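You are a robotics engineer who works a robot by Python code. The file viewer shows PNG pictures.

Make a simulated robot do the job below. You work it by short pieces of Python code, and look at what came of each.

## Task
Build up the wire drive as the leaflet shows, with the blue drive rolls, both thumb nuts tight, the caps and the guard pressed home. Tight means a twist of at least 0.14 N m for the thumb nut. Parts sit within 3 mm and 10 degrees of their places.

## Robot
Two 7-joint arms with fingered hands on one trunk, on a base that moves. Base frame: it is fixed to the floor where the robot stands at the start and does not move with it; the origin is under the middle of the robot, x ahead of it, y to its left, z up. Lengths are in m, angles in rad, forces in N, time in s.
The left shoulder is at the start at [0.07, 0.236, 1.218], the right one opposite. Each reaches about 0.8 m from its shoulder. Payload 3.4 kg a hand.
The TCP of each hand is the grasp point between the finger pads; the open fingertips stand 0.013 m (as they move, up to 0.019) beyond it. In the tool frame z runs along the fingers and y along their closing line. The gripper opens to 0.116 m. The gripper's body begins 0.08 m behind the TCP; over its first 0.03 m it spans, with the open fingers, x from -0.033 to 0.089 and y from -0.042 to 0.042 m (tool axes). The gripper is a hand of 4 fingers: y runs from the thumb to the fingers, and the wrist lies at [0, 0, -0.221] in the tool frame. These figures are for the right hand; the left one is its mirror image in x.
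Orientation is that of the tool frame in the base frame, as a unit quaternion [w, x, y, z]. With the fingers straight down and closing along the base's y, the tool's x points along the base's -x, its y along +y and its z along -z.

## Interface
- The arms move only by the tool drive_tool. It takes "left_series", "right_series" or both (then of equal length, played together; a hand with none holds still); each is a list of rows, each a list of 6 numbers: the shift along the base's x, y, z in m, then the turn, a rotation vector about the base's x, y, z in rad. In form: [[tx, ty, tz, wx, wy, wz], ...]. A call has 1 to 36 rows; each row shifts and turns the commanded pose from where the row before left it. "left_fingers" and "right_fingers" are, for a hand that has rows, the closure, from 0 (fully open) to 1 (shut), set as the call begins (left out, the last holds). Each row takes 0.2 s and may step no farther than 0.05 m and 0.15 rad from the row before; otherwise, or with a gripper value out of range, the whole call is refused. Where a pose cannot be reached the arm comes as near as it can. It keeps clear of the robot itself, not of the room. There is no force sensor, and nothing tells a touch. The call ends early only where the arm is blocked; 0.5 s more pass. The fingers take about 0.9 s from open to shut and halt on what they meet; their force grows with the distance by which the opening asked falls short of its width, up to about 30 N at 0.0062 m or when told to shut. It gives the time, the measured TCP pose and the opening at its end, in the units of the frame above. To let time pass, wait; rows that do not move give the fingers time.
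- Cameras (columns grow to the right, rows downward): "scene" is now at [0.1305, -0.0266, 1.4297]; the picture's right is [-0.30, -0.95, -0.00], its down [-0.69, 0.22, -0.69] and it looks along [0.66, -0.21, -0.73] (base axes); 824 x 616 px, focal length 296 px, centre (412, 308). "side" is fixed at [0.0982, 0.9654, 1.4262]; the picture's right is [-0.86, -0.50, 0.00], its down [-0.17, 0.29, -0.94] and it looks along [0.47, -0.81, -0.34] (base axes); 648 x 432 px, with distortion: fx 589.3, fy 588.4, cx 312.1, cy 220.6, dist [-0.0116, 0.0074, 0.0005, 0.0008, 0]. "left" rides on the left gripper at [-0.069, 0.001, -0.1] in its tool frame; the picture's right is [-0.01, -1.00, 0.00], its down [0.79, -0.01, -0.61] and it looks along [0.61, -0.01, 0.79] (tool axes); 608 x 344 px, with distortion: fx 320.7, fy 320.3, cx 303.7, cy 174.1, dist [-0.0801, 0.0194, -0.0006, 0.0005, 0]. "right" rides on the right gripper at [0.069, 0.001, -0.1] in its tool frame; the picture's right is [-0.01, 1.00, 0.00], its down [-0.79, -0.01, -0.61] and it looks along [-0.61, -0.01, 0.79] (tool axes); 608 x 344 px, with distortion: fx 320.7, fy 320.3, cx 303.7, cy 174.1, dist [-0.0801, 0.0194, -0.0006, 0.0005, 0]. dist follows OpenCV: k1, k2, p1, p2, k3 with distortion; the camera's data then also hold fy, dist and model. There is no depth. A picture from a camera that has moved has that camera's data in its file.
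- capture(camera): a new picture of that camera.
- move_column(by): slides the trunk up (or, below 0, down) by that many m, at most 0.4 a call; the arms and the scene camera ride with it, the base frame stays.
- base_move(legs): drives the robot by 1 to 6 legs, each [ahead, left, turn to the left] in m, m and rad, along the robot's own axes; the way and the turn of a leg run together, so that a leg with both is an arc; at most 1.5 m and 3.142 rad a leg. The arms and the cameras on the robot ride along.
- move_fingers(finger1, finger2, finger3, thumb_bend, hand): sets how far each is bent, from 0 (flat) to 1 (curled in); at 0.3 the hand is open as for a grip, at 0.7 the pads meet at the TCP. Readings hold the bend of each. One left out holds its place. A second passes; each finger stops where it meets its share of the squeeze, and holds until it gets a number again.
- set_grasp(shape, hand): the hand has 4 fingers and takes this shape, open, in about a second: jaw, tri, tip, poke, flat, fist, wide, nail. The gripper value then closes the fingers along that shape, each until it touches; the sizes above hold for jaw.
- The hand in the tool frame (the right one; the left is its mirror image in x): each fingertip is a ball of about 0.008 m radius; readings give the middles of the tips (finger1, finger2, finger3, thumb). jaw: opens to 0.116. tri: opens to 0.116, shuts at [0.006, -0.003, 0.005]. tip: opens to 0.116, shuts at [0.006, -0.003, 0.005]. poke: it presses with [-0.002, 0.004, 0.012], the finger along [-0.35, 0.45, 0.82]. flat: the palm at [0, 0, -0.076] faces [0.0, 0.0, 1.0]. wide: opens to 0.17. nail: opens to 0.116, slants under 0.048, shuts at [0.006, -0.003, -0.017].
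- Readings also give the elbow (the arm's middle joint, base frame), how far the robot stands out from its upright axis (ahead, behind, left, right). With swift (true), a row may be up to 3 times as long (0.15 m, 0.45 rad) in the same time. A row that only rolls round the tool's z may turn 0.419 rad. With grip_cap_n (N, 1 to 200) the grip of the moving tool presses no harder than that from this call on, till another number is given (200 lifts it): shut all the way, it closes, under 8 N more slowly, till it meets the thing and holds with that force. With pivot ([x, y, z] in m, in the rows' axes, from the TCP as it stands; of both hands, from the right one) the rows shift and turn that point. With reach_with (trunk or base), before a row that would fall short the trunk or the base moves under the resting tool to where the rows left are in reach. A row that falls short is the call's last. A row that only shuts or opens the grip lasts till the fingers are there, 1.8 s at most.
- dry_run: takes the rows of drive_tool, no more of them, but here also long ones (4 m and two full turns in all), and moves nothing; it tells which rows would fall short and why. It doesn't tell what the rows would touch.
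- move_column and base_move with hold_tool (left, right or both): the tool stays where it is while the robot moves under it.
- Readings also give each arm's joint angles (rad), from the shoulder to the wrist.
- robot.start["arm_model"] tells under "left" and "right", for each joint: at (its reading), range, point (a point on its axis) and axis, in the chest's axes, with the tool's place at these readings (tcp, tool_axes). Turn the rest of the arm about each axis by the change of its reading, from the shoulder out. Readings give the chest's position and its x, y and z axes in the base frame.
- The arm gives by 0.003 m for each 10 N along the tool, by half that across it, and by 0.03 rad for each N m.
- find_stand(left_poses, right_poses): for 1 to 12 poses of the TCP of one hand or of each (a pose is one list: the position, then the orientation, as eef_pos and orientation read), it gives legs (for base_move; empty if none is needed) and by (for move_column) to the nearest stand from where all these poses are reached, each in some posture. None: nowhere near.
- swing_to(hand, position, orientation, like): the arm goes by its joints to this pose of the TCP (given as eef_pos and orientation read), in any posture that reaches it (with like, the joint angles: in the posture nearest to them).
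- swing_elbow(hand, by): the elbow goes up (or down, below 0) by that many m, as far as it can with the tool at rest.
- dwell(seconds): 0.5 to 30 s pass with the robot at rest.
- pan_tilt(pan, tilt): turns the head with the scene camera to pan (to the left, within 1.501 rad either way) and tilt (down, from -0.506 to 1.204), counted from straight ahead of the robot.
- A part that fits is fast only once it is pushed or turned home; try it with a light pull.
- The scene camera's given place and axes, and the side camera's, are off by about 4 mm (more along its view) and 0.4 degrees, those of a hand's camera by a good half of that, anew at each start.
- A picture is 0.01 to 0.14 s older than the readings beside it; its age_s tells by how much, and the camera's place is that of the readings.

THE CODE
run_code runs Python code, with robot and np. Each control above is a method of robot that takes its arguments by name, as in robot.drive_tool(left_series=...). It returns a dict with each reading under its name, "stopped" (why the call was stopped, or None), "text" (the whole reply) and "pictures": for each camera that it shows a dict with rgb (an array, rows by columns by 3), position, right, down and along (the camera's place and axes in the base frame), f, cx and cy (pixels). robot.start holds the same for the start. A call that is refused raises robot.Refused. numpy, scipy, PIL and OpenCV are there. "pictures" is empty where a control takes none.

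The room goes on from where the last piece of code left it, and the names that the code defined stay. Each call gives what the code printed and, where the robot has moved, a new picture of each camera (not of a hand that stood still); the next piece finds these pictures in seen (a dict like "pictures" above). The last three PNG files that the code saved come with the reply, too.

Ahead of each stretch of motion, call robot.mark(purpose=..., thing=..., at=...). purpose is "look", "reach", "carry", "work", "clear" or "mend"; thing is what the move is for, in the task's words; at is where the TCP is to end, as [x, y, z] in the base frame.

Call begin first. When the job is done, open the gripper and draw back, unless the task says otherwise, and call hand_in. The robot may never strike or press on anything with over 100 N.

Request:
begin()

```text
The code runs in /workdir/runs/start0.
time: 0.0
left_eef_pos: [0.4114, 0.0085, 1.1908]
left_orientation: [0.001, 0.0, 1.0, 0.0]
left_width: 0.116
left_shape: jaw
left_bend: [0.3, 0.3, 0.3, 0.3]
left_fingertips: [[-0.0193, 0.0665, 0.0054], [0.019, 0.0661, 0.0041], [0.0185, -0.0665, 0.0048], [-0.0185, -0.0662, 0.0046]]
left_joint angles: [1.796, 0.253, -1.222, 1.562, -1.339, 1.969, -0.176]
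left_elbow: [0.3288, 0.2782, 1.2905]
right_eef_pos: [0.3425, -0.3394, 1.1065]
right_orientation: [-0.001, 0.0, 1.0, 0.0]
right_width: 0.116
right_shape: jaw
right_bend: [0.3, 0.3, 0.3, 0.3]
right_fingertips: [[0.0188, 0.0665, 0.0054], [-0.0188, 0.0665, 0.0047], [-0.0184, -0.0667, 0.0053], [0.0188, -0.0665, 0.0046]]
right_joint angles: [0.672, 1.417, -0.223, 2.222, -1.386, 2.004, 2.33]
right_elbow: [0.1217, -0.5064, 1.1964]
trunk travel left (down, up): [-0.725, 0.215]
robot x, y, heading: [0.0043, 0.0015, 0.001]
stands out: [0.507, 0.263, 0.344, 0.577]
chest position: [0.0032, -0.003, 1.219]
chest axes: [[1.0, 0.0, -0.0023], [0.0, 1.0, 0.0013], [0.0023, -0.0013, 1.0]]
head pan, tilt: [-0.309, 0.81]
at 0 s; pictures: scene, right, left, side
```

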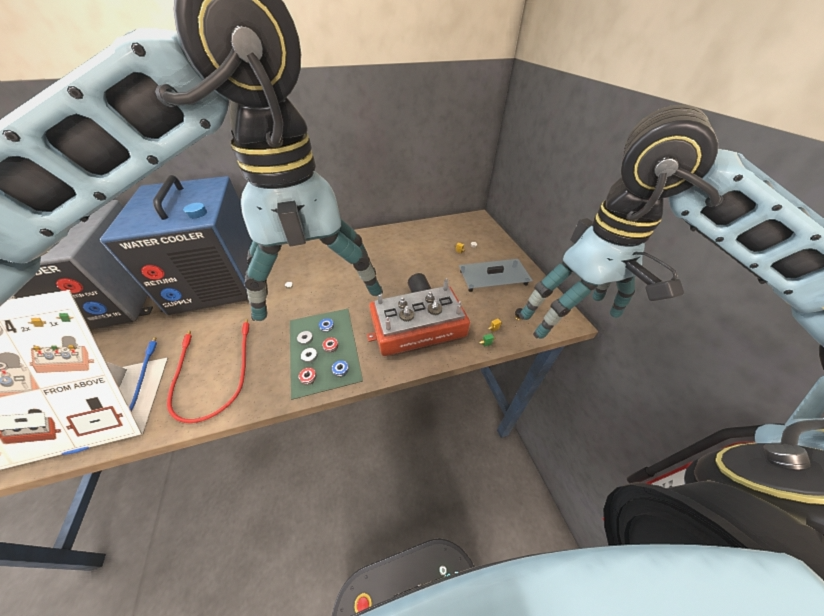

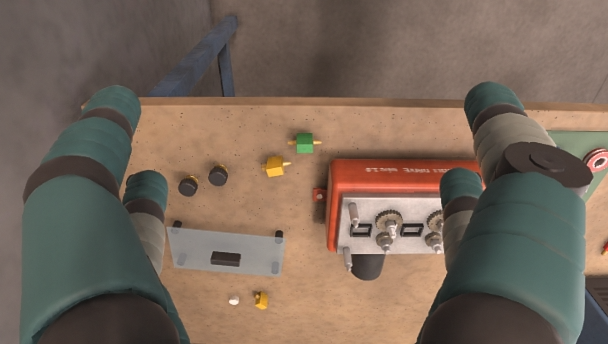

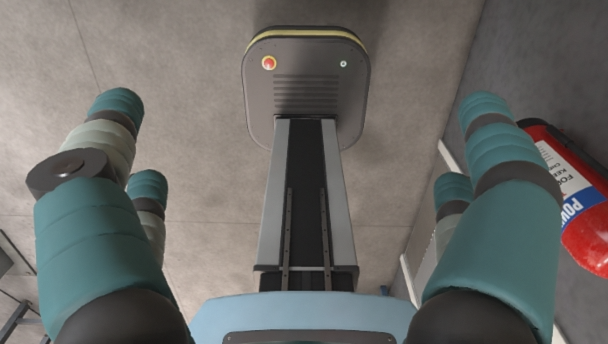

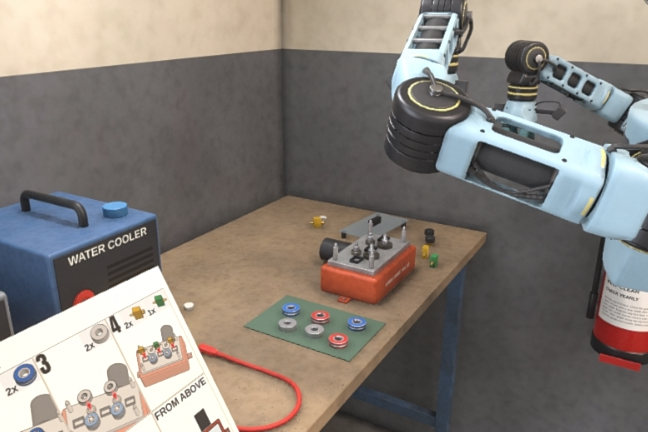

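```python
import cv2, os
from PIL import Image
print(os.getcwd())
print(robot.start.keys())
P=robot.start['pictures']
for k,v in P.items():
    print(k,{a:b for a,b in v.items() if a!='rgb'}, v['rgb'].shape)
def crop(pic,box,s,name):
    im=Image.fromarray(pic['rgb']).crop(box)
    im=im.resize((int(im.width*s),int(im.height*s)),Image.LANCZOS); im.save(name)
crop(P['scene'],(270,220,600,420),4,'a.png')
crop(P['right'],(150,100,500,344),3.5,'b.png')
crop(P['side'],(0,180,460,432),3,'c.png')
print(robot.start['arm_model'])
```

```text
/workdir/runs/start0
dict_keys(['stopped', 'text', 'time', 'left_eef_pos', 'left_orientation', 'left_width', 'left_shape', 'left_bend', 'left_fingertips', 'left_joint angles', 'left_elbow', 'right_eef_pos', 'right_orientation', 'right_width', 'right_shape', 'right_bend', 'right_fingertips', 'right_joint angles', 'right_elbow', 'trunk travel left (down, up)', 'robot x, y, heading', 'stands out', 'chest position', 'chest axes', 'head pan, tilt', 'pictures', 'arm_model'])
scene {'position': array([ 0.1305, -0.0266,  1.4297]), 'right': array([-3.046e-01, -9.525e-01, -5.000e-04]), 'down': array([-0.6909,  0.2213, -0.6883]), 'along': array([ 0.6557, -0.2093, -0.7255]), 'f': 295.5, 'cx': 412.0, 'cy': 308.0, 'age_s': 0.014} (616, 824, 3)
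right {'position': array([ 0.2747, -0.3382,  1.207 ]), 'right': array([1.02e-02, 1.00e+00, 6.00e-04]), 'down': array([ 0.7954, -0.0084,  0.6061]), 'along': array([ 0.606 , -0.0058, -0.7954]), 'f': 320.7, 'cx': 303.7, 'cy': 174.1, 'fy': 320.3, 'dist': array([-0.0801,  0.0194, -0.0006,  0.0005,  0.    ]), 'model': 'radial', 'age_s': 0.039} (344, 608, 3)
left {'position': array([0.4808, 0.0111, 1.289 ]), 'right': array([ 8.5e-03, -1.0e+00, -3.0e-04]), 'down': array([-0.7944, -0.0069,  0.6073]), 'along': array([-0.6073, -0.0049, -0.7945]), 'f': 320.7, 'cx': 303.7, 'cy': 174.1, 'fy': 320.3, 'dist': array([-0.0801,  0.0194, -0.0006,  0.0005,  0.    ]), 'model': 'radial', 'age_s': 0.048} (344, 608, 3)
side {'position': array([0.0982, 0.9654, 1.4262]), 'right': array([-0.865 , -0.5017,  0.    ]), 'down': array([-0.1699,  0.2929, -0.9409]), 'along': array([ 0.4721, -0.8139, -0.3387]), 'f': 589.3, 'cx': 312.1, 'cy': 220.6, 'fy': 588.4, 'dist': array([-0.0116,  0.0074,  0.0005,  0.0008,  0.    ]), 'model': 'radial', 'age_s': 0.021} (432, 648, 3)
{'left': {'at': [1.79594, 0.2529, -1.22121, 1.56224, -1.33937, 1.96891, -0.17593], 'range': [[-1.15192, 2.96706], [-0.40143, 2.56563], [-2.56563, 2.56563], [0.03491, 2.51327], [-2.86234, 2.86234], [-2.00713, 2.00713], [-3.00197, 3.00197]], 'point': [[0.0671, 0.1708, 0.0], [0.0671, 0.2377, -0.0001], [0.1445, 0.2582, 0.0178], [0.3295, 0.2801, 0.0707], [0.372, 0.1994, 0.1147], [0.405, 0.0122, 0.1952], [0.4052, 0.0122, 0.1402]], 'axis': [[0.0, -1.0, 0.0013], [-0.2256, 0.0013, 0.9742], [-0.9432, -0.2504, -0.2181], [0.2954, -0.3328, -0.8955], [-0.1597, 0.907, -0.3897], [0.9846, 0.1749, 0.0036], [-0.004, 0.0016, 1.0]], 'slides': [False, False, False, False, False, False, False], 'tcp': [0.4058, 0.0119, -0.0263], 'tool_axes': [[-1.0, 0.0001, -0.004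], [0.0001, 1.0, -0.0016], [0.004, -0.0016, -1.0]]}, 'right': {'at': [0.67178, 1.41668, -0.22323, 2.22111, -1.38579, 2.00294, 2.32967], 'range': [[-1.15192, 2.96706], [-0.40143, 2.56563], [-2.56563, 2.56563], [0.03491, 2.51327], [-2.86234, 2.86234], [-2.00713, 2.00713], [-3.00197, 3.00197]], 'point': [[0.0671, -0.1676, 0.0005], [0.0671, -0.2345, 0.0006], [0.075, -0.3156, -0.0092], [0.1191, -0.5038, -0.0193], [0.2007, -0.465, 0.0264], [0.3363, -0.3358, 0.1131], [0.3365, -0.3359, 0.0581]], 'axis': [[0.0, -1.0, 0.0013], [-0.7813, -0.0008, -0.6242], [0.0958, -0.9883, -0.1186], [-0.4286, -0.1485, 0.8912], [0.6571, 0.6258, 0.4202], [-0.6884, 0.7254, -0.0038], [0.0037, -0.0017, -1.0]], 'slides': [False, False, False, False, False, False, False], 'tcp': [0.3371, -0.3362, -0.1083], 'tool_axes': [[-1.0, -0.0004, -0.0037], [-0.0004, 1.0, -0.0017], [0.0037, -0.0017, -1.0]]}}
at 0 s; pictures: a.png, b.png, c.png
```

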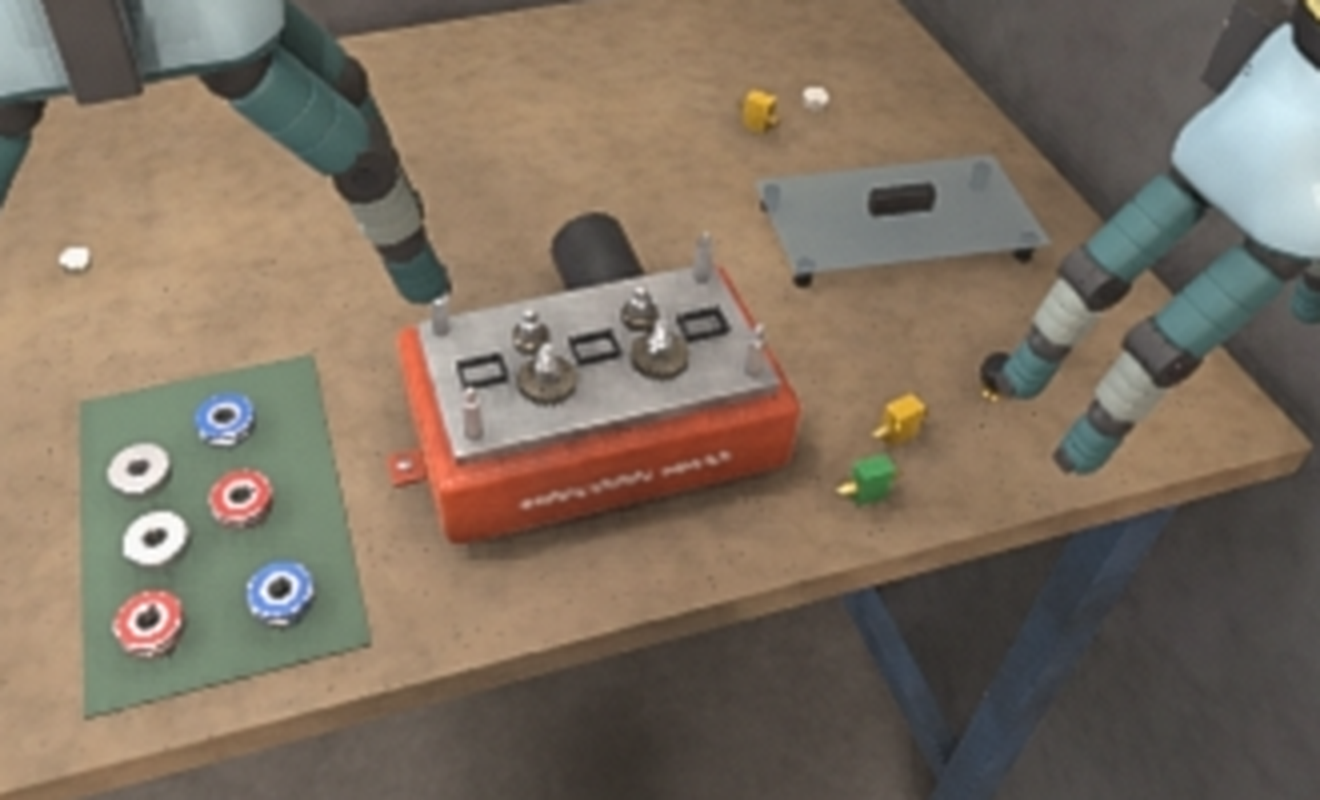

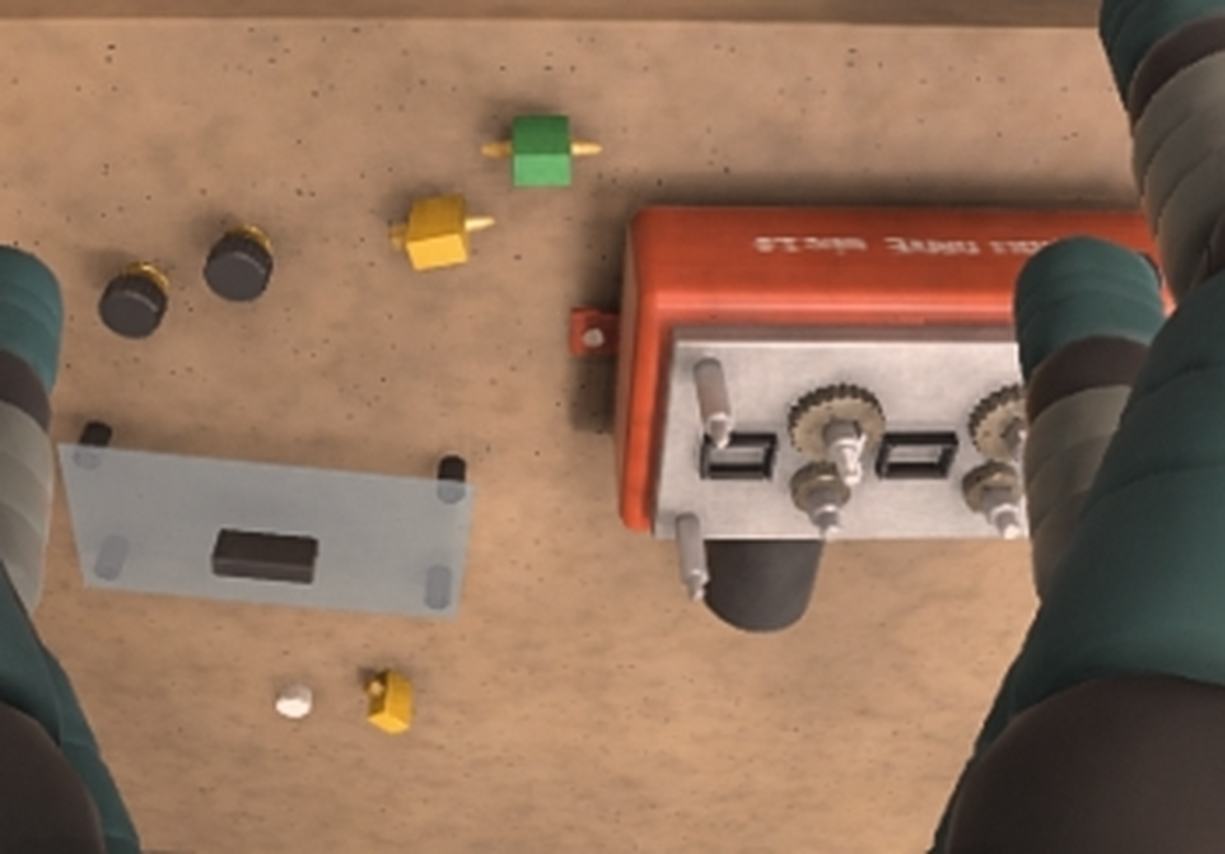

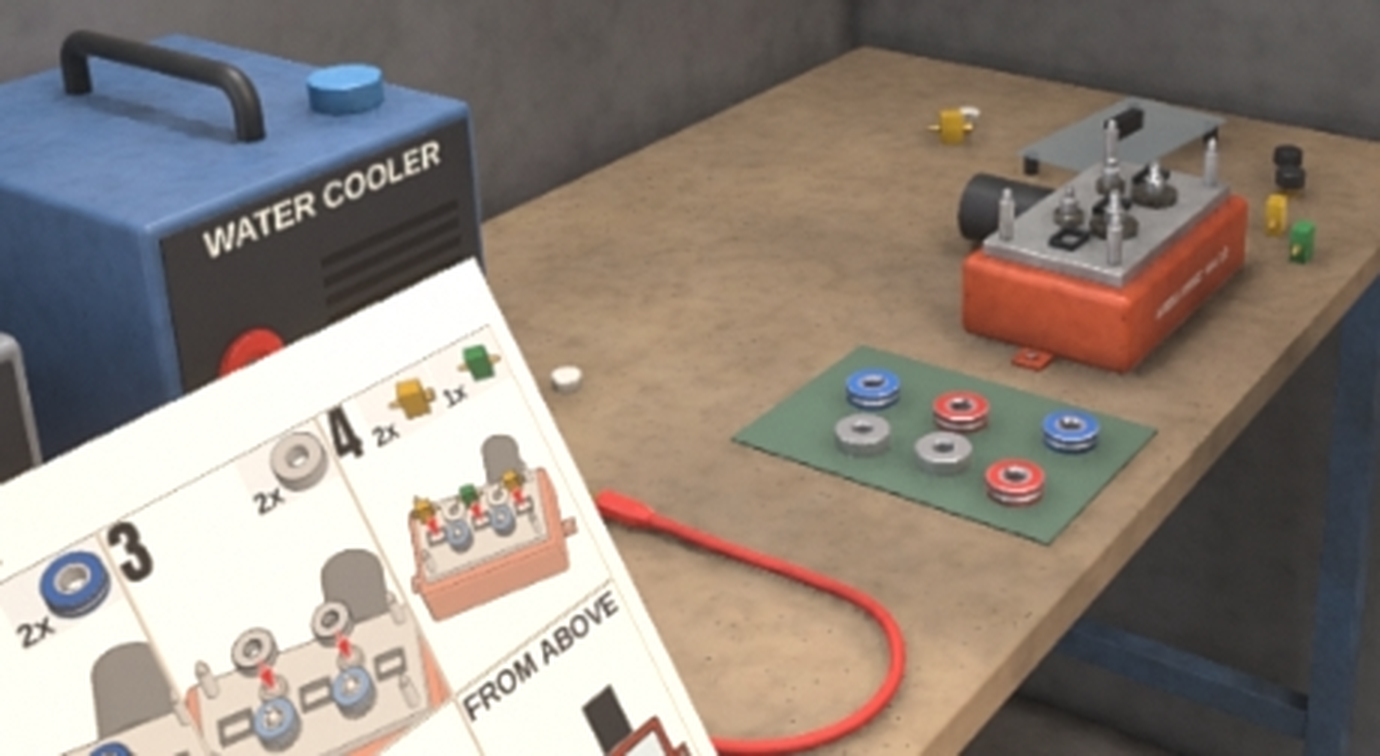

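```python
robot.mark(purpose="look", thing="leaflet", at=[0.4114,0.0085,1.1908])
r=robot.pan_tilt(pan=0.75, tilt=0.72)
print(r['text'])
```

```text
time: 1.7
left_eef_pos: [0.4117, 0.0087, 1.1909]
left_orientation: [0.0, 0.0, 1.0, 0.0]
left_width: 0.116
left_shape: jaw
left_bend: [0.3, 0.3, 0.3, 0.3]
left_fingertips: [[-0.0193, 0.0665, 0.0054], [0.019, 0.0661, 0.0041], [0.0185, -0.0665, 0.0048], [-0.0185, -0.0662, 0.0046]]
left_joint angles: [1.796, 0.251, -1.222, 1.56, -1.339, 1.97, -0.178]
left_elbow: [0.3288, 0.2782, 1.2905]
right_eef_pos: [0.3428, -0.3395, 1.1063]
right_orientation: [-0.001, 0.0, 1.0, 0.0]
right_width: 0.116
right_shape: jaw
right_bend: [0.3, 0.3, 0.3, 0.3]
right_fingertips: [[0.0188, 0.0665, 0.0054], [-0.0188, 0.0665, 0.0047], [-0.0184, -0.0667, 0.0053], [0.0188, -0.0665, 0.0046]]
right_joint angles: [0.672, 1.415, -0.223, 2.218, -1.386, 2.004, 2.328]
right_elbow: [0.1217, -0.5064, 1.1964]
trunk travel left (down, up): [-0.725, 0.215]
robot x, y, heading: [0.0043, 0.0015, 0.001]
stands out: [0.507, 0.263, 0.344, 0.577]
chest position: [0.0032, -0.003, 1.219]
chest axes: [[1.0, 0.0, -0.0023], [0.0, 1.0, 0.0013], [0.0023, -0.0013, 1.0]]
head pan, tilt: [0.749, 0.721]
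at 2 s; pictures: scene, side
```

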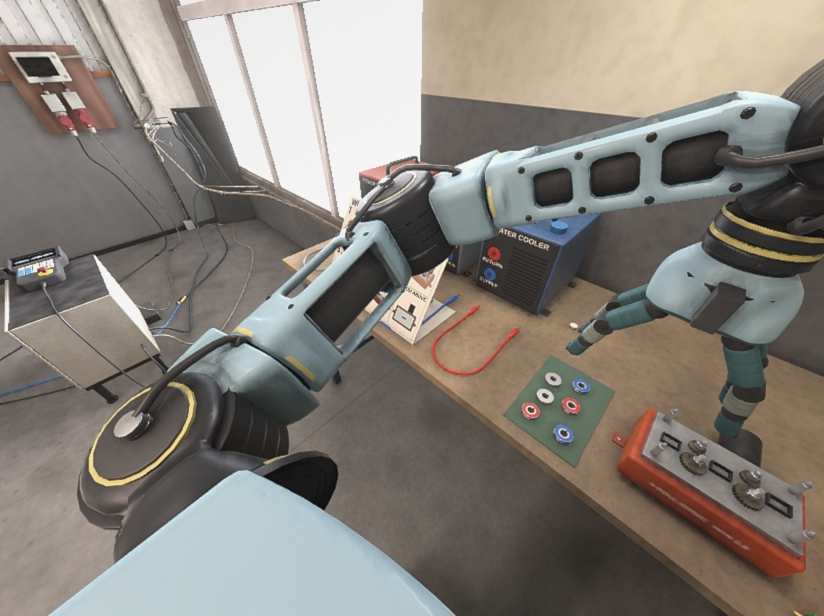

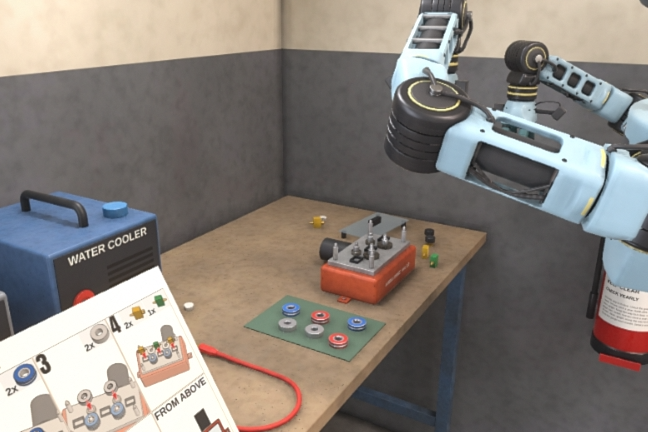

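```python
from scipy.spatial.transform import Rotation as R
from scipy.optimize import least_squares
S1=seen['scene']
print({a:b for a,b in S1.items() if a!='rgb'})
def KD(p):
    K=np.array([[p['f'],0,p['cx']],[0,p.get('fy',p['f']),p['cy']],[0,0,1.]])
    return K,np.array(p.get('dist',np.zeros(5)),float)
def camR(p):
    M=np.array([p['right'],p['down'],p['along']],float).T
    u,s,vt=np.linalg.svd(M); return u@vt
def ray(p,u,v):
    K,D=KD(p)
    x=cv2.undistortPointsIter(np.array([[[u,v]]],float),K,D,None,None,(3,50,1e-10))[0,0]
    d=camR(p)@np.array([x[0],x[1],1.]); return np.array(p['position'],float),d/np.linalg.norm(d)
def proj(p,X):
    K,D=KD(p); X=np.atleast_2d(np.array(X,float))
    Xc=(X-p['position'])@camR(p)
    return cv2.projectPoints(Xc,np.zeros(3),np.zeros(3),K,D)[0][:,0,:]
def onz(p,u,v,z):
    o,d=ray(p,u,v); return o+d*(z-o[2])/d[2]
def tri(obs):
    A=np.zeros((3,3));b=np.zeros(3)
    for p,u,v in obs:
        o,d=ray(p,u,v); M=np.eye(3)-np.outer(d,d); A+=M;b+=M@o
    X=np.linalg.solve(A,b)
    return X,[np.round(proj(p,X)[0]-[u,v],1).tolist() for p,u,v in obs]
np.set_printoptions(precision=4,suppress=True,linewidth=160)
S0=P['scene'];SD=P['side'];R0=P['right']
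def sc(x,y): return (S0,270+x/4-.5,220+y/4-.5)
def rc(x,y): return (R0,150+x/3.5-.5,100+y/3.5-.5)
def sd(x,y): return (SD,x/3-.5,180+y/3-.5)
print('blue far',tri([sc(225,414),sd(873,382)]))
print('blue near',tri([sc(280,586),sd(1070,424)]))
print('grey1',tri([sc(139,467),sd(862,428)]))
print('grey2',tri([sc(155,537),sd(943,447)]))
print('mat c',tri([sc(80,404),sd(733,438)]))
print('mat c',tri([sc(87,717),sd(1048,544)]))
print('mat c',tri([sc(370,643),sd(1157,431)]))
print('mat c',tri([sc(313,355),sd(862,346)]))
print('cap L',tri([sc(75,257),sd(567,375)]))
print('cap R',tri([sc(816,96),rc(293,703)]))
print('green',tri([sc(873,478),sd(1301,242),rc(541,150)]))
print('yel1',tri([sc(903,418),sd(1277,214),rc(438,233)]))
print('yel2',tri([sc(759,110),sd(952,127),rc(390,702)]))
print('post NR',tri([sc(760,326),sd(1213,139),rc(722,443)]))
print('post FR',tri([sc(706,233),sd(1111,120),rc(697,597)]))
print('post NL',tri([sc(471,390),sd(1116,215)]))
print('post FL',tri([sc(441,297),sd(1006,189)]))
print('leaflet top right',tri([(S0,70,292),sd(474,258)]))
print('leaflet br',onz(S0,141,433,0.8), tri([(S0,141,433),(S1,413,345)]))
crop(S0,(0,270,200,480),5,'a.png')
```

```text
{'position': array([0.1156, 0.0561, 1.4372]), 'right': array([ 0.6813, -0.732 , -0.0025]), 'down': array([-0.4848, -0.4487, -0.7507]), 'along': array([ 0.5484,  0.5127, -0.6606]), 'f': 295.5, 'cx': 412.0, 'cy': 308.0, 'age_s': 0.032}
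blue far (array([0.6878, 0.0361, 0.8361]), [[-0.2, -0.9], [0.7, 0.9]])
blue near (array([0.5428, 0.0203, 0.8368]), [[-0.2, -0.8], [0.7, 0.7]])
grey1 (array([0.6603, 0.0934, 0.8355]), [[-0.3, -1.0], [0.9, 1.0]])
grey2 (array([0.6016, 0.0876, 0.8356]), [[-0.2, -0.9], [0.8, 0.9]])
mat c (array([0.7394, 0.1307, 0.8234]), [[-0.3, -1.0], [0.8, 1.1]])
mat c (array([0.5013, 0.1346, 0.822 ]), [[-0.2, -0.9], [0.8, 0.7]])
mat c (array([ 0.4979, -0.0225,  0.8234]), [[-0.2, -0.8], [0.7, 0.6]])
mat c (array([ 0.7377, -0.0282,  0.8227]), [[-0.3, -1.0], [0.8, 1.0]])
cap L (array([0.8875, 0.1277, 0.8301]), [[-0.2, -0.8], [0.6, 1.0]])
cap R (array([ 0.8939, -0.4947,  0.8374]), [[-0.1, 0.3], [-0.2, 0.5]])
green (array([ 0.5054, -0.3418,  0.8396]), [[-1.3, -0.1], [1.9, 0.8], [-1.4, 2.8]])
yel1 (array([ 0.5422, -0.3833,  0.8417]), [[-1.0, -0.2], [1.5, 0.8], [-1.1, 2.2]])
yel2 (array([ 0.8924, -0.4369,  0.839 ]), [[-0.9, -0.4], [1.0, 1.1], [-1.0, 1.2]])
post NR (array([ 0.564 , -0.2792,  0.9383]), [[-1.1, -0.3], [1.7, 1.2], [-1.3, 2.8]])
post FR (array([ 0.6534, -0.2812,  0.9371]), [[-1.3, -0.6], [1.6, 1.4], [-1.4, 2.1]])
post NL (array([ 0.5717, -0.1082,  0.9347]), [[-0.3, -1.1], [0.8, 0.9]])
post FL (array([ 0.659 , -0.1105,  0.9326]), [[-0.7, -2.7], [1.9, 2.4]])
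leaflet top right (array([0.663 , 0.4205, 1.084 ]), [[-1.1, -2.1], [1.3, 2.3]])
leaflet br [0.5288 0.443  0.8   ] (array([0.5131, 0.4245, 0.8249]), [[-0.0, -0.0], [-0.0, 0.0]])
at 2 s; pictures: a.png
```

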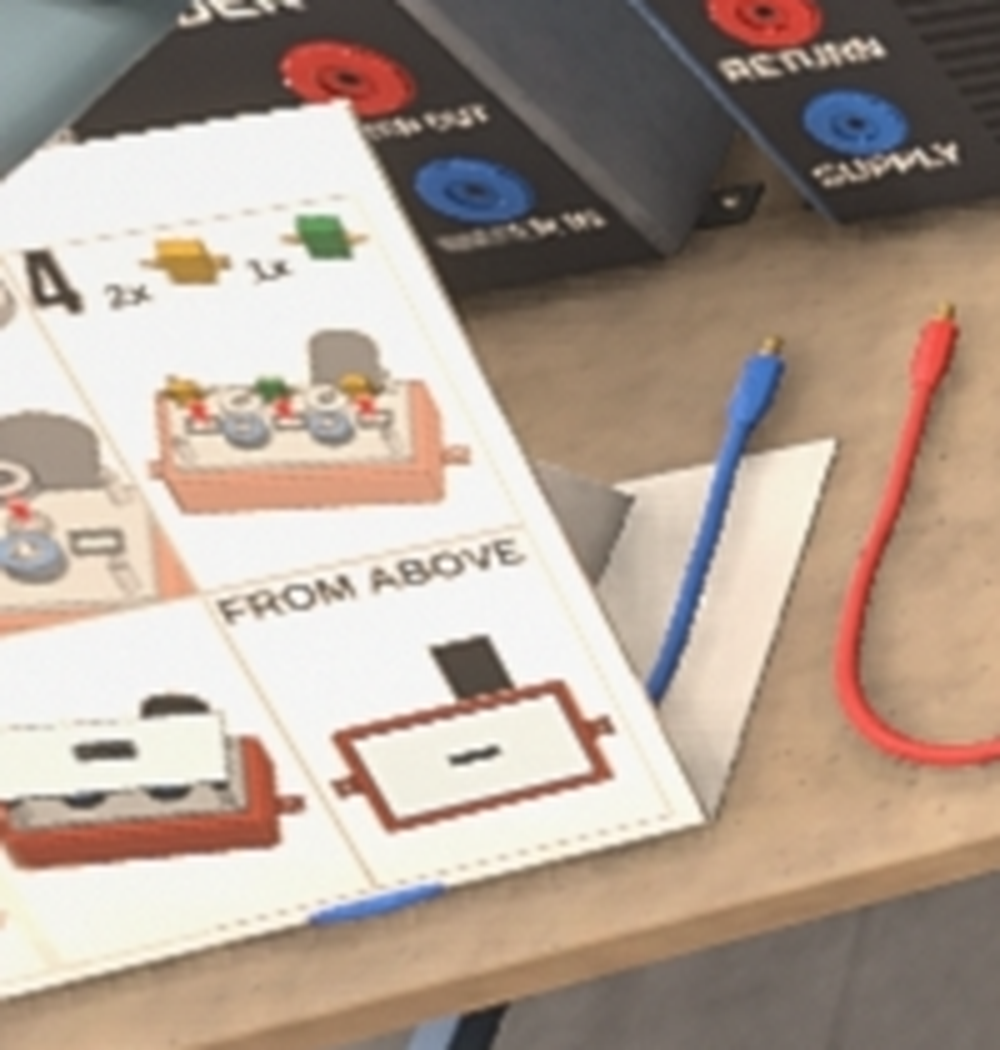

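```python
ST={'r':r}
def q2R(q): return R.from_quat([q[1],q[2],q[3],q[0]])
def R2q(Rr):
    x,y,z,w=Rr.as_quat(); return [float(w),float(x),float(y),float(z)]
def pose(h):
    r=ST['r']; return np.array(r[h+'_eef_pos'],float), q2R(r[h+'_orientation'])
DOWN=q2R([0,0,1,0])
def ori(yaw=0,pitch=0):
    # yaw about base z; pitch>0 tips the fingers toward the tool's -x
    return R.from_euler('z',yaw,degrees=True)*R.from_euler('y',-pitch,degrees=True)*DOWN
def seg(p0,R0,p1,R1,step=0.045,ang=0.14,n=None):
    d=np.array(p1)-p0; w=(R1*R0.inv()).as_rotvec()
    k=max(1,int(np.ceil(np.linalg.norm(d)/step)),int(np.ceil(np.linalg.norm(w)/ang)))
    if n: k=max(k,n)
    return [list(map(float,np.r_[d/k,w/k]))]*k
p0,Rl=pose('left')
Rlook=ori(0,93)
print(Rlook.as_matrix())
rows=seg(p0,Rl,[0.40,0.62,1.07],Rlook)
print(len(rows))
d=robot.dry_run(left_series=rows); print(d['text'])
def PP(p,Rr): return [float(x) for x in p]+R2q(Rr)
rp=[PP([0.894,-0.495,0.83],ori(0)),PP([0.892,-0.437,0.83],ori(0)),PP([0.505,-0.342,0.83],ori(0)),PP([0.61,-0.2,0.91],ori(0)),PP([0.61,-0.2,1.0],ori(0)),PP([0.56,-0.5,0.84],ori(0))]
lp=[PP([0.887,0.128,0.83],ori(0)),PP([0.54,0.02,0.83],ori(0)),PP([0.61,-0.2,0.91],ori(0))]
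print(robot.find_stand(left_poses=lp,right_poses=rp)['text'])
print(robot.find_stand(right_poses=rp+lp)['text'])
```

```text
[[ 0.0523  0.      0.9986]
 [ 0.      1.      0.    ]
 [-0.9986  0.      0.0523]]
14
left hand would fall short: row 6, 7, 8, 9, 10, 11, 12, 13, 14 (row 6: joint 4 at its end (1 is at the shoulder); short by 0.033 m and 0.087 rad; another posture of the arm reaches the last pose; with reach_with the robot looks for a place from which the rows are in reach)
left fingertips at the last pose, as now bent (base frame): [[0.403, 0.688, 1.089], [0.405, 0.688, 1.051], [0.405, 0.556, 1.051], [0.403, 0.556, 1.089]]
legs: [[0.45, -0.15, 0.0], [0.0, 0.0, -0.262]]
by: 0.1
legs: None
by: None
at 2 s; pictures: scene, side
```

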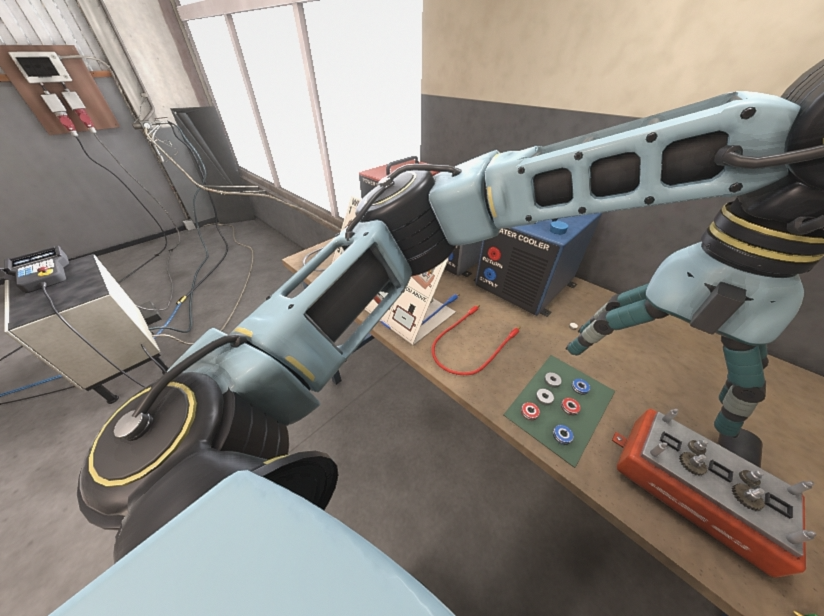

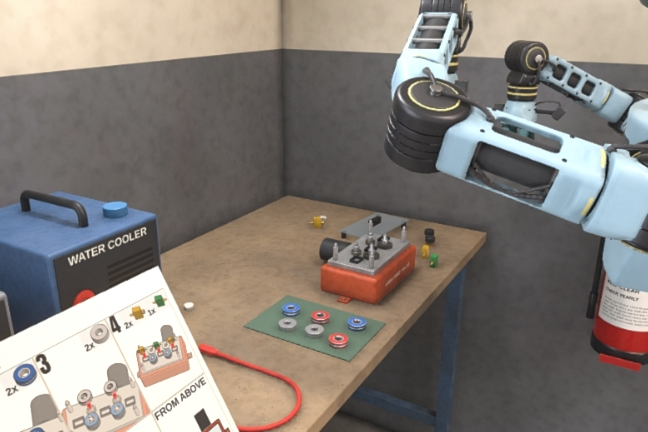

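```python
AM=robot.start['arm_model']
def fk(h,q,full=False):
    m=AM[h]; T=np.eye(4); pts=[]
    for i in range(7):
        a=np.array(m['axis'][i]);a=a/np.linalg.norm(a);p=np.array(m['point'][i])
        pts.append((T@np.r_[p,1])[:3])
        Ri=R.from_rotvec(a*(q[i]-m['at'][i])).as_matrix()
        Ti=np.eye(4);Ti[:3,:3]=Ri;Ti[:3,3]=p-Ri@p;T=T@Ti
    T0=np.eye(4);T0[:3,:3]=np.array(m['tool_axes']).T;T0[:3,3]=m['tcp']
    T=T@T0
    return (T,np.array(pts)) if full else T
def ik(h,p,Rr,chest,q0,cyaw=0):
    m=AM[h];rg=np.array(m['range']); Rc=R.from_euler('z',cyaw)
    pc=Rc.inv().apply(np.array(p)-chest); Rt=Rc.inv()*Rr
    def f(q):
        T=fk(h,q)
        return np.r_[T[:3,3]-pc,0.2*(R.from_matrix(T[:3,:3])*Rt.inv()).as_rotvec(),0.002*(q-q0)]
    s=least_squares(f,np.clip(q0,rg[:,0]+.03,rg[:,1]-.03),bounds=(rg[:,0]+.02,rg[:,1]-.02))
    return s.x,np.linalg.norm(s.fun[:6])
def path(h,wps,step=0.045,ang=0.14,start=None):
    p,Rr=start if start else pose(h); rows=[]
    for w in wps:
        p1=np.array(w[0],float);R1=w[1] if w[1] is not None else Rr
        rows+=seg(p,Rr,p1,R1,w[2] if len(w)>2 else step,ang); p,Rr=p1,R1
    return rows
for wps in ([([0.47,0.30,1.20],ori(10,25)),([0.44,0.58,1.13],ori(10,88))],
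            [([0.47,0.35,1.19],ori(10,25)),([0.42,0.60,1.10],ori(8,90))],
            [([0.46,0.30,1.19],ori(15,25)),([0.45,0.52,1.13],ori(25,85))]):
    rows=path('left',wps); print(len(rows)); print(robot.dry_run(left_series=rows)['text'])
    q,e=ik('left',wps[-1][0],wps[-1][1],np.array(r['chest position']),np.array(r['left_joint angles'])); print(q,e)
L0=P['left']
for z in (0.2,0.3): print(onz(L0,305,27,z),onz(L0,243,70,z),onz(L0,371,70,z),onz(L0,305,117,z))
print('table edge',onz(S0,596,332,0.822),onz(S0,0,490,0.822),onz(S0,486,210,0.822))
```

```text
15
every row is in reach
left fingertips at the last pose, as now bent (base frame): [[0.433, 0.647, 1.148], [0.431, 0.647, 1.11], [0.454, 0.517, 1.11], [0.456, 0.517, 1.148]]
[ 1.9085  2.2646 -1.9879  2.0402 -2.2818  0.0002 -1.121 ] 0.0001044402369098176
17
every row is in reach
left fingertips at the last pose, as now bent (base frame): [[0.414, 0.668, 1.119], [0.414, 0.668, 1.081], [0.432, 0.537, 1.081], [0.432, 0.537, 1.119]]
[ 1.7264  2.2347 -2.0092  1.9231 -2.2305 -0.2848 -1.1336] 9.02359714213566e-05
15
every row is in reach
left fingertips at the last pose, as now bent (base frame): [[0.426, 0.584, 1.148], [0.423, 0.582, 1.11], [0.479, 0.463, 1.11], [0.482, 0.464, 1.148]]
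[ 2.5783  2.5456 -2.3535  2.362  -2.8423  0.7087 -1.0112] 0.005346281646619108
[0.2417 0.0053 0.2   ] [0.0996 0.218  0.2   ] [ 0.1035 -0.2242  0.2   ] [-0.0804  0.0018  0.2   ]
[0.2637 0.0059 0.3   ] [0.1346 0.199  0.3   ] [ 0.1381 -0.2026  0.3   ] [-0.0288  0.0026  0.3   ]
table edge [ 0.4492 -0.6364  0.822 ] [0.4769 0.6374 0.822 ] [ 1.1185 -0.6635  0.822 ]
at 2 s; pictures: scene, side
```

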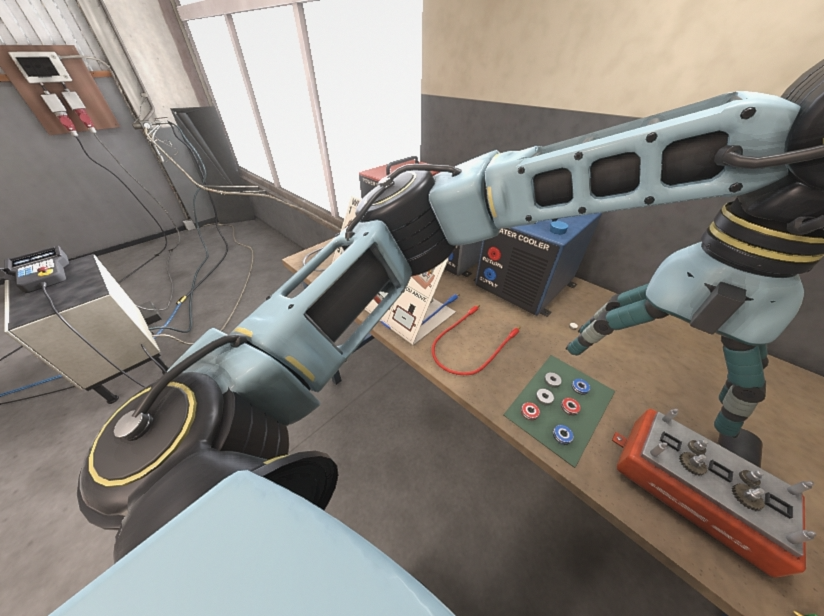

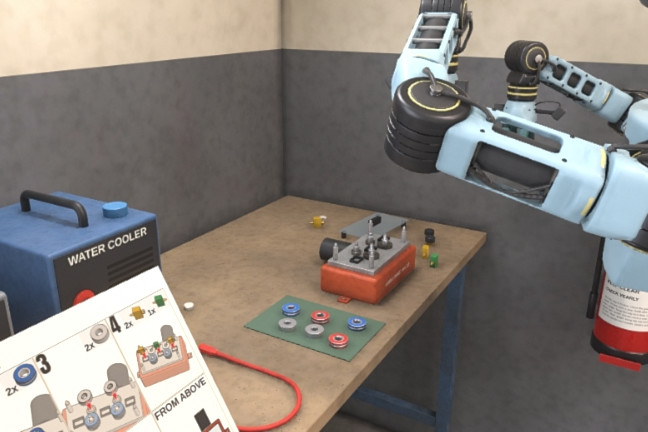

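```python
CMD={}
def drive(h,rows,**kw):
    r=robot.drive_tool(**{h+'_series':rows},**kw); ST['r']=r
    p,Rr=pose(h)
    print(h,'stopped',r['stopped'],'t',r['time'],'pos',p,'rot',np.round(np.degrees((Rr*DOWN.inv()).as_rotvec()),2),'w',r[h+'_width'],'q',r[h+'_joint angles'])
    return r
robot.mark(purpose="look", thing="leaflet", at=[0.42,0.60,1.10])
r=drive('left',path('left',[([0.47,0.35,1.19],ori(10,25)),([0.42,0.60,1.10],ori(8,90))]))
print(r['text'])
LF=robot.capture(camera='left')['pictures']['left']
crop(LF,(0,0,608,344),2.5,'a.png')
```

```text
left stopped None t 6.4 pos [0.4171 0.6011 1.1005] rot [  6.24 -89.84   6.24] w 0.116 q [1.475, 2.182, -1.902, 1.927, -1.932, -0.417, -1.325]
time: 6.4
left_eef_pos: [0.4171, 0.6011, 1.1005]
left_orientation: [0.705, -0.049, 0.705, 0.049]
left_width: 0.116
left_shape: jaw
left_bend: [0.3, 0.3, 0.3, 0.3]
left_fingertips: [[-0.0193, 0.0665, 0.0054], [0.019, 0.0661, 0.0041], [0.0185, -0.0665, 0.0048], [-0.0185, -0.0662, 0.0046]]
left_joint angles: [1.475, 2.182, -1.902, 1.927, -1.932, -0.417, -1.325]
left_elbow: [-0.0662, 0.4759, 1.2235]
right_eef_pos: [0.3428, -0.3379, 1.1081]
right_orientation: [-0.001, 0.0, 1.0, -0.001]
right_width: 0.116
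right_shape: jaw
right_bend: [0.3, 0.3, 0.3, 0.3]
right_fingertips: [[0.0188, 0.0665, 0.0054], [-0.0188, 0.0665, 0.0047], [-0.0184, -0.0667, 0.0053], [0.0188, -0.0665, 0.0046]]
right_joint angles: [0.682, 1.414, -0.237, 2.215, -1.389, 2.004, 2.327]
right_elbow: [0.1247, -0.5055, 1.1958]
left joints allow a turn about the tool's z of: [2.269, -4.363]
trunk travel left (down, up): [-0.725, 0.215]
robot x, y, heading: [0.0043, 0.0015, 0.001]
stands out: [0.441, 0.263, 0.679, 0.575]
chest position: [0.0007, -0.0001, 1.2176]
chest axes: [[1.0, 0.0, -0.0009], [0.0, 1.0, -0.0004], [0.0009, 0.0004, 1.0]]
head pan, tilt: [0.75, 0.721]
at 6 s; pictures: scene, left, side, a.png
```

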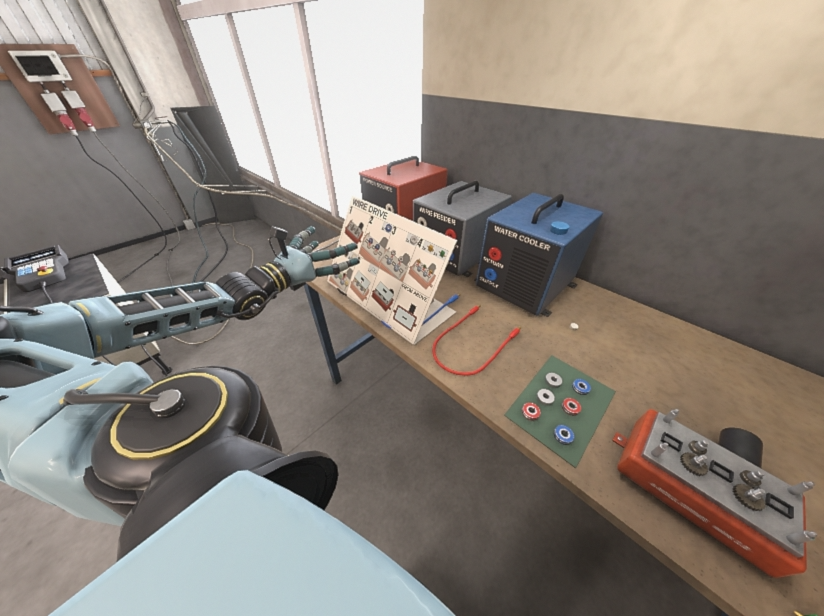

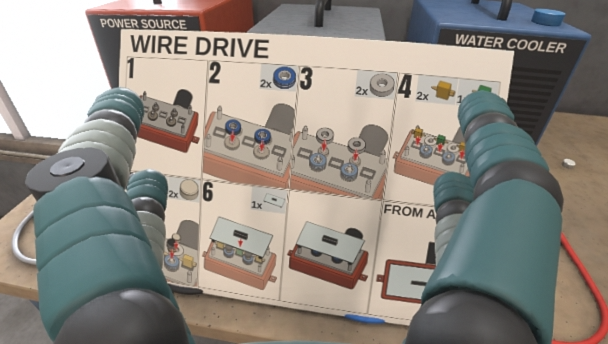

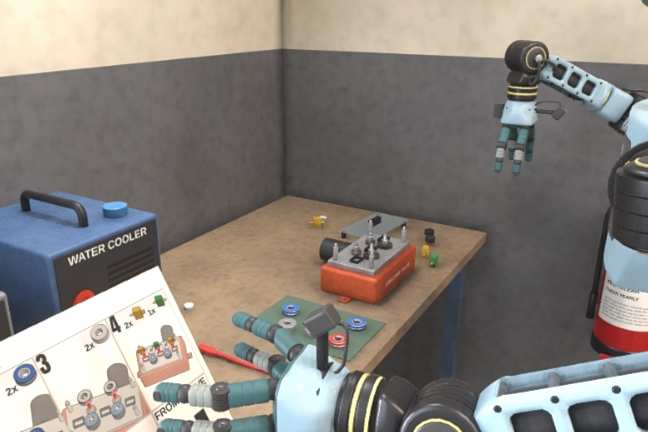

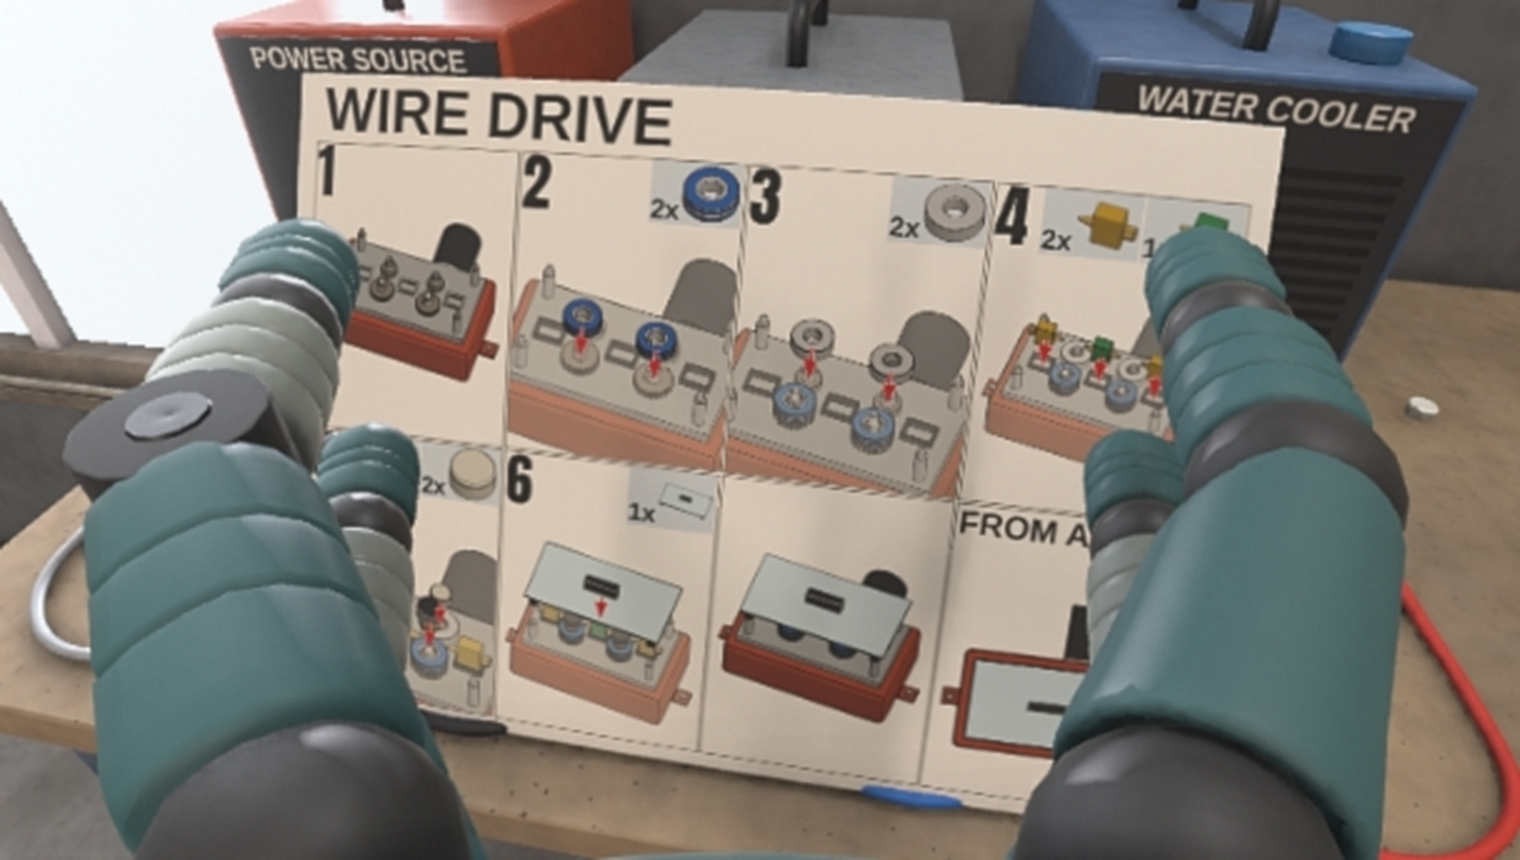

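```python
def cap(c,n=1):
    ps=[robot.capture(camera=c)['pictures'][c] for i in range(n)]
    p=dict(ps[-1]); p['rgb']=np.mean([x['rgb'].astype(float) for x in ps],0).round().astype(np.uint8); return p
LF=cap('left',4); SD1=cap('side',4); S2=cap('scene',4)
crop(LF,(150,160,290,300),8,'a.png')
crop(LF,(385,70,505,190),9,'b.png')
crop(SD1,(110,285,210,400),9,'c.png')
```

```text
at 6 s; pictures: a.png, b.png, c.png
```

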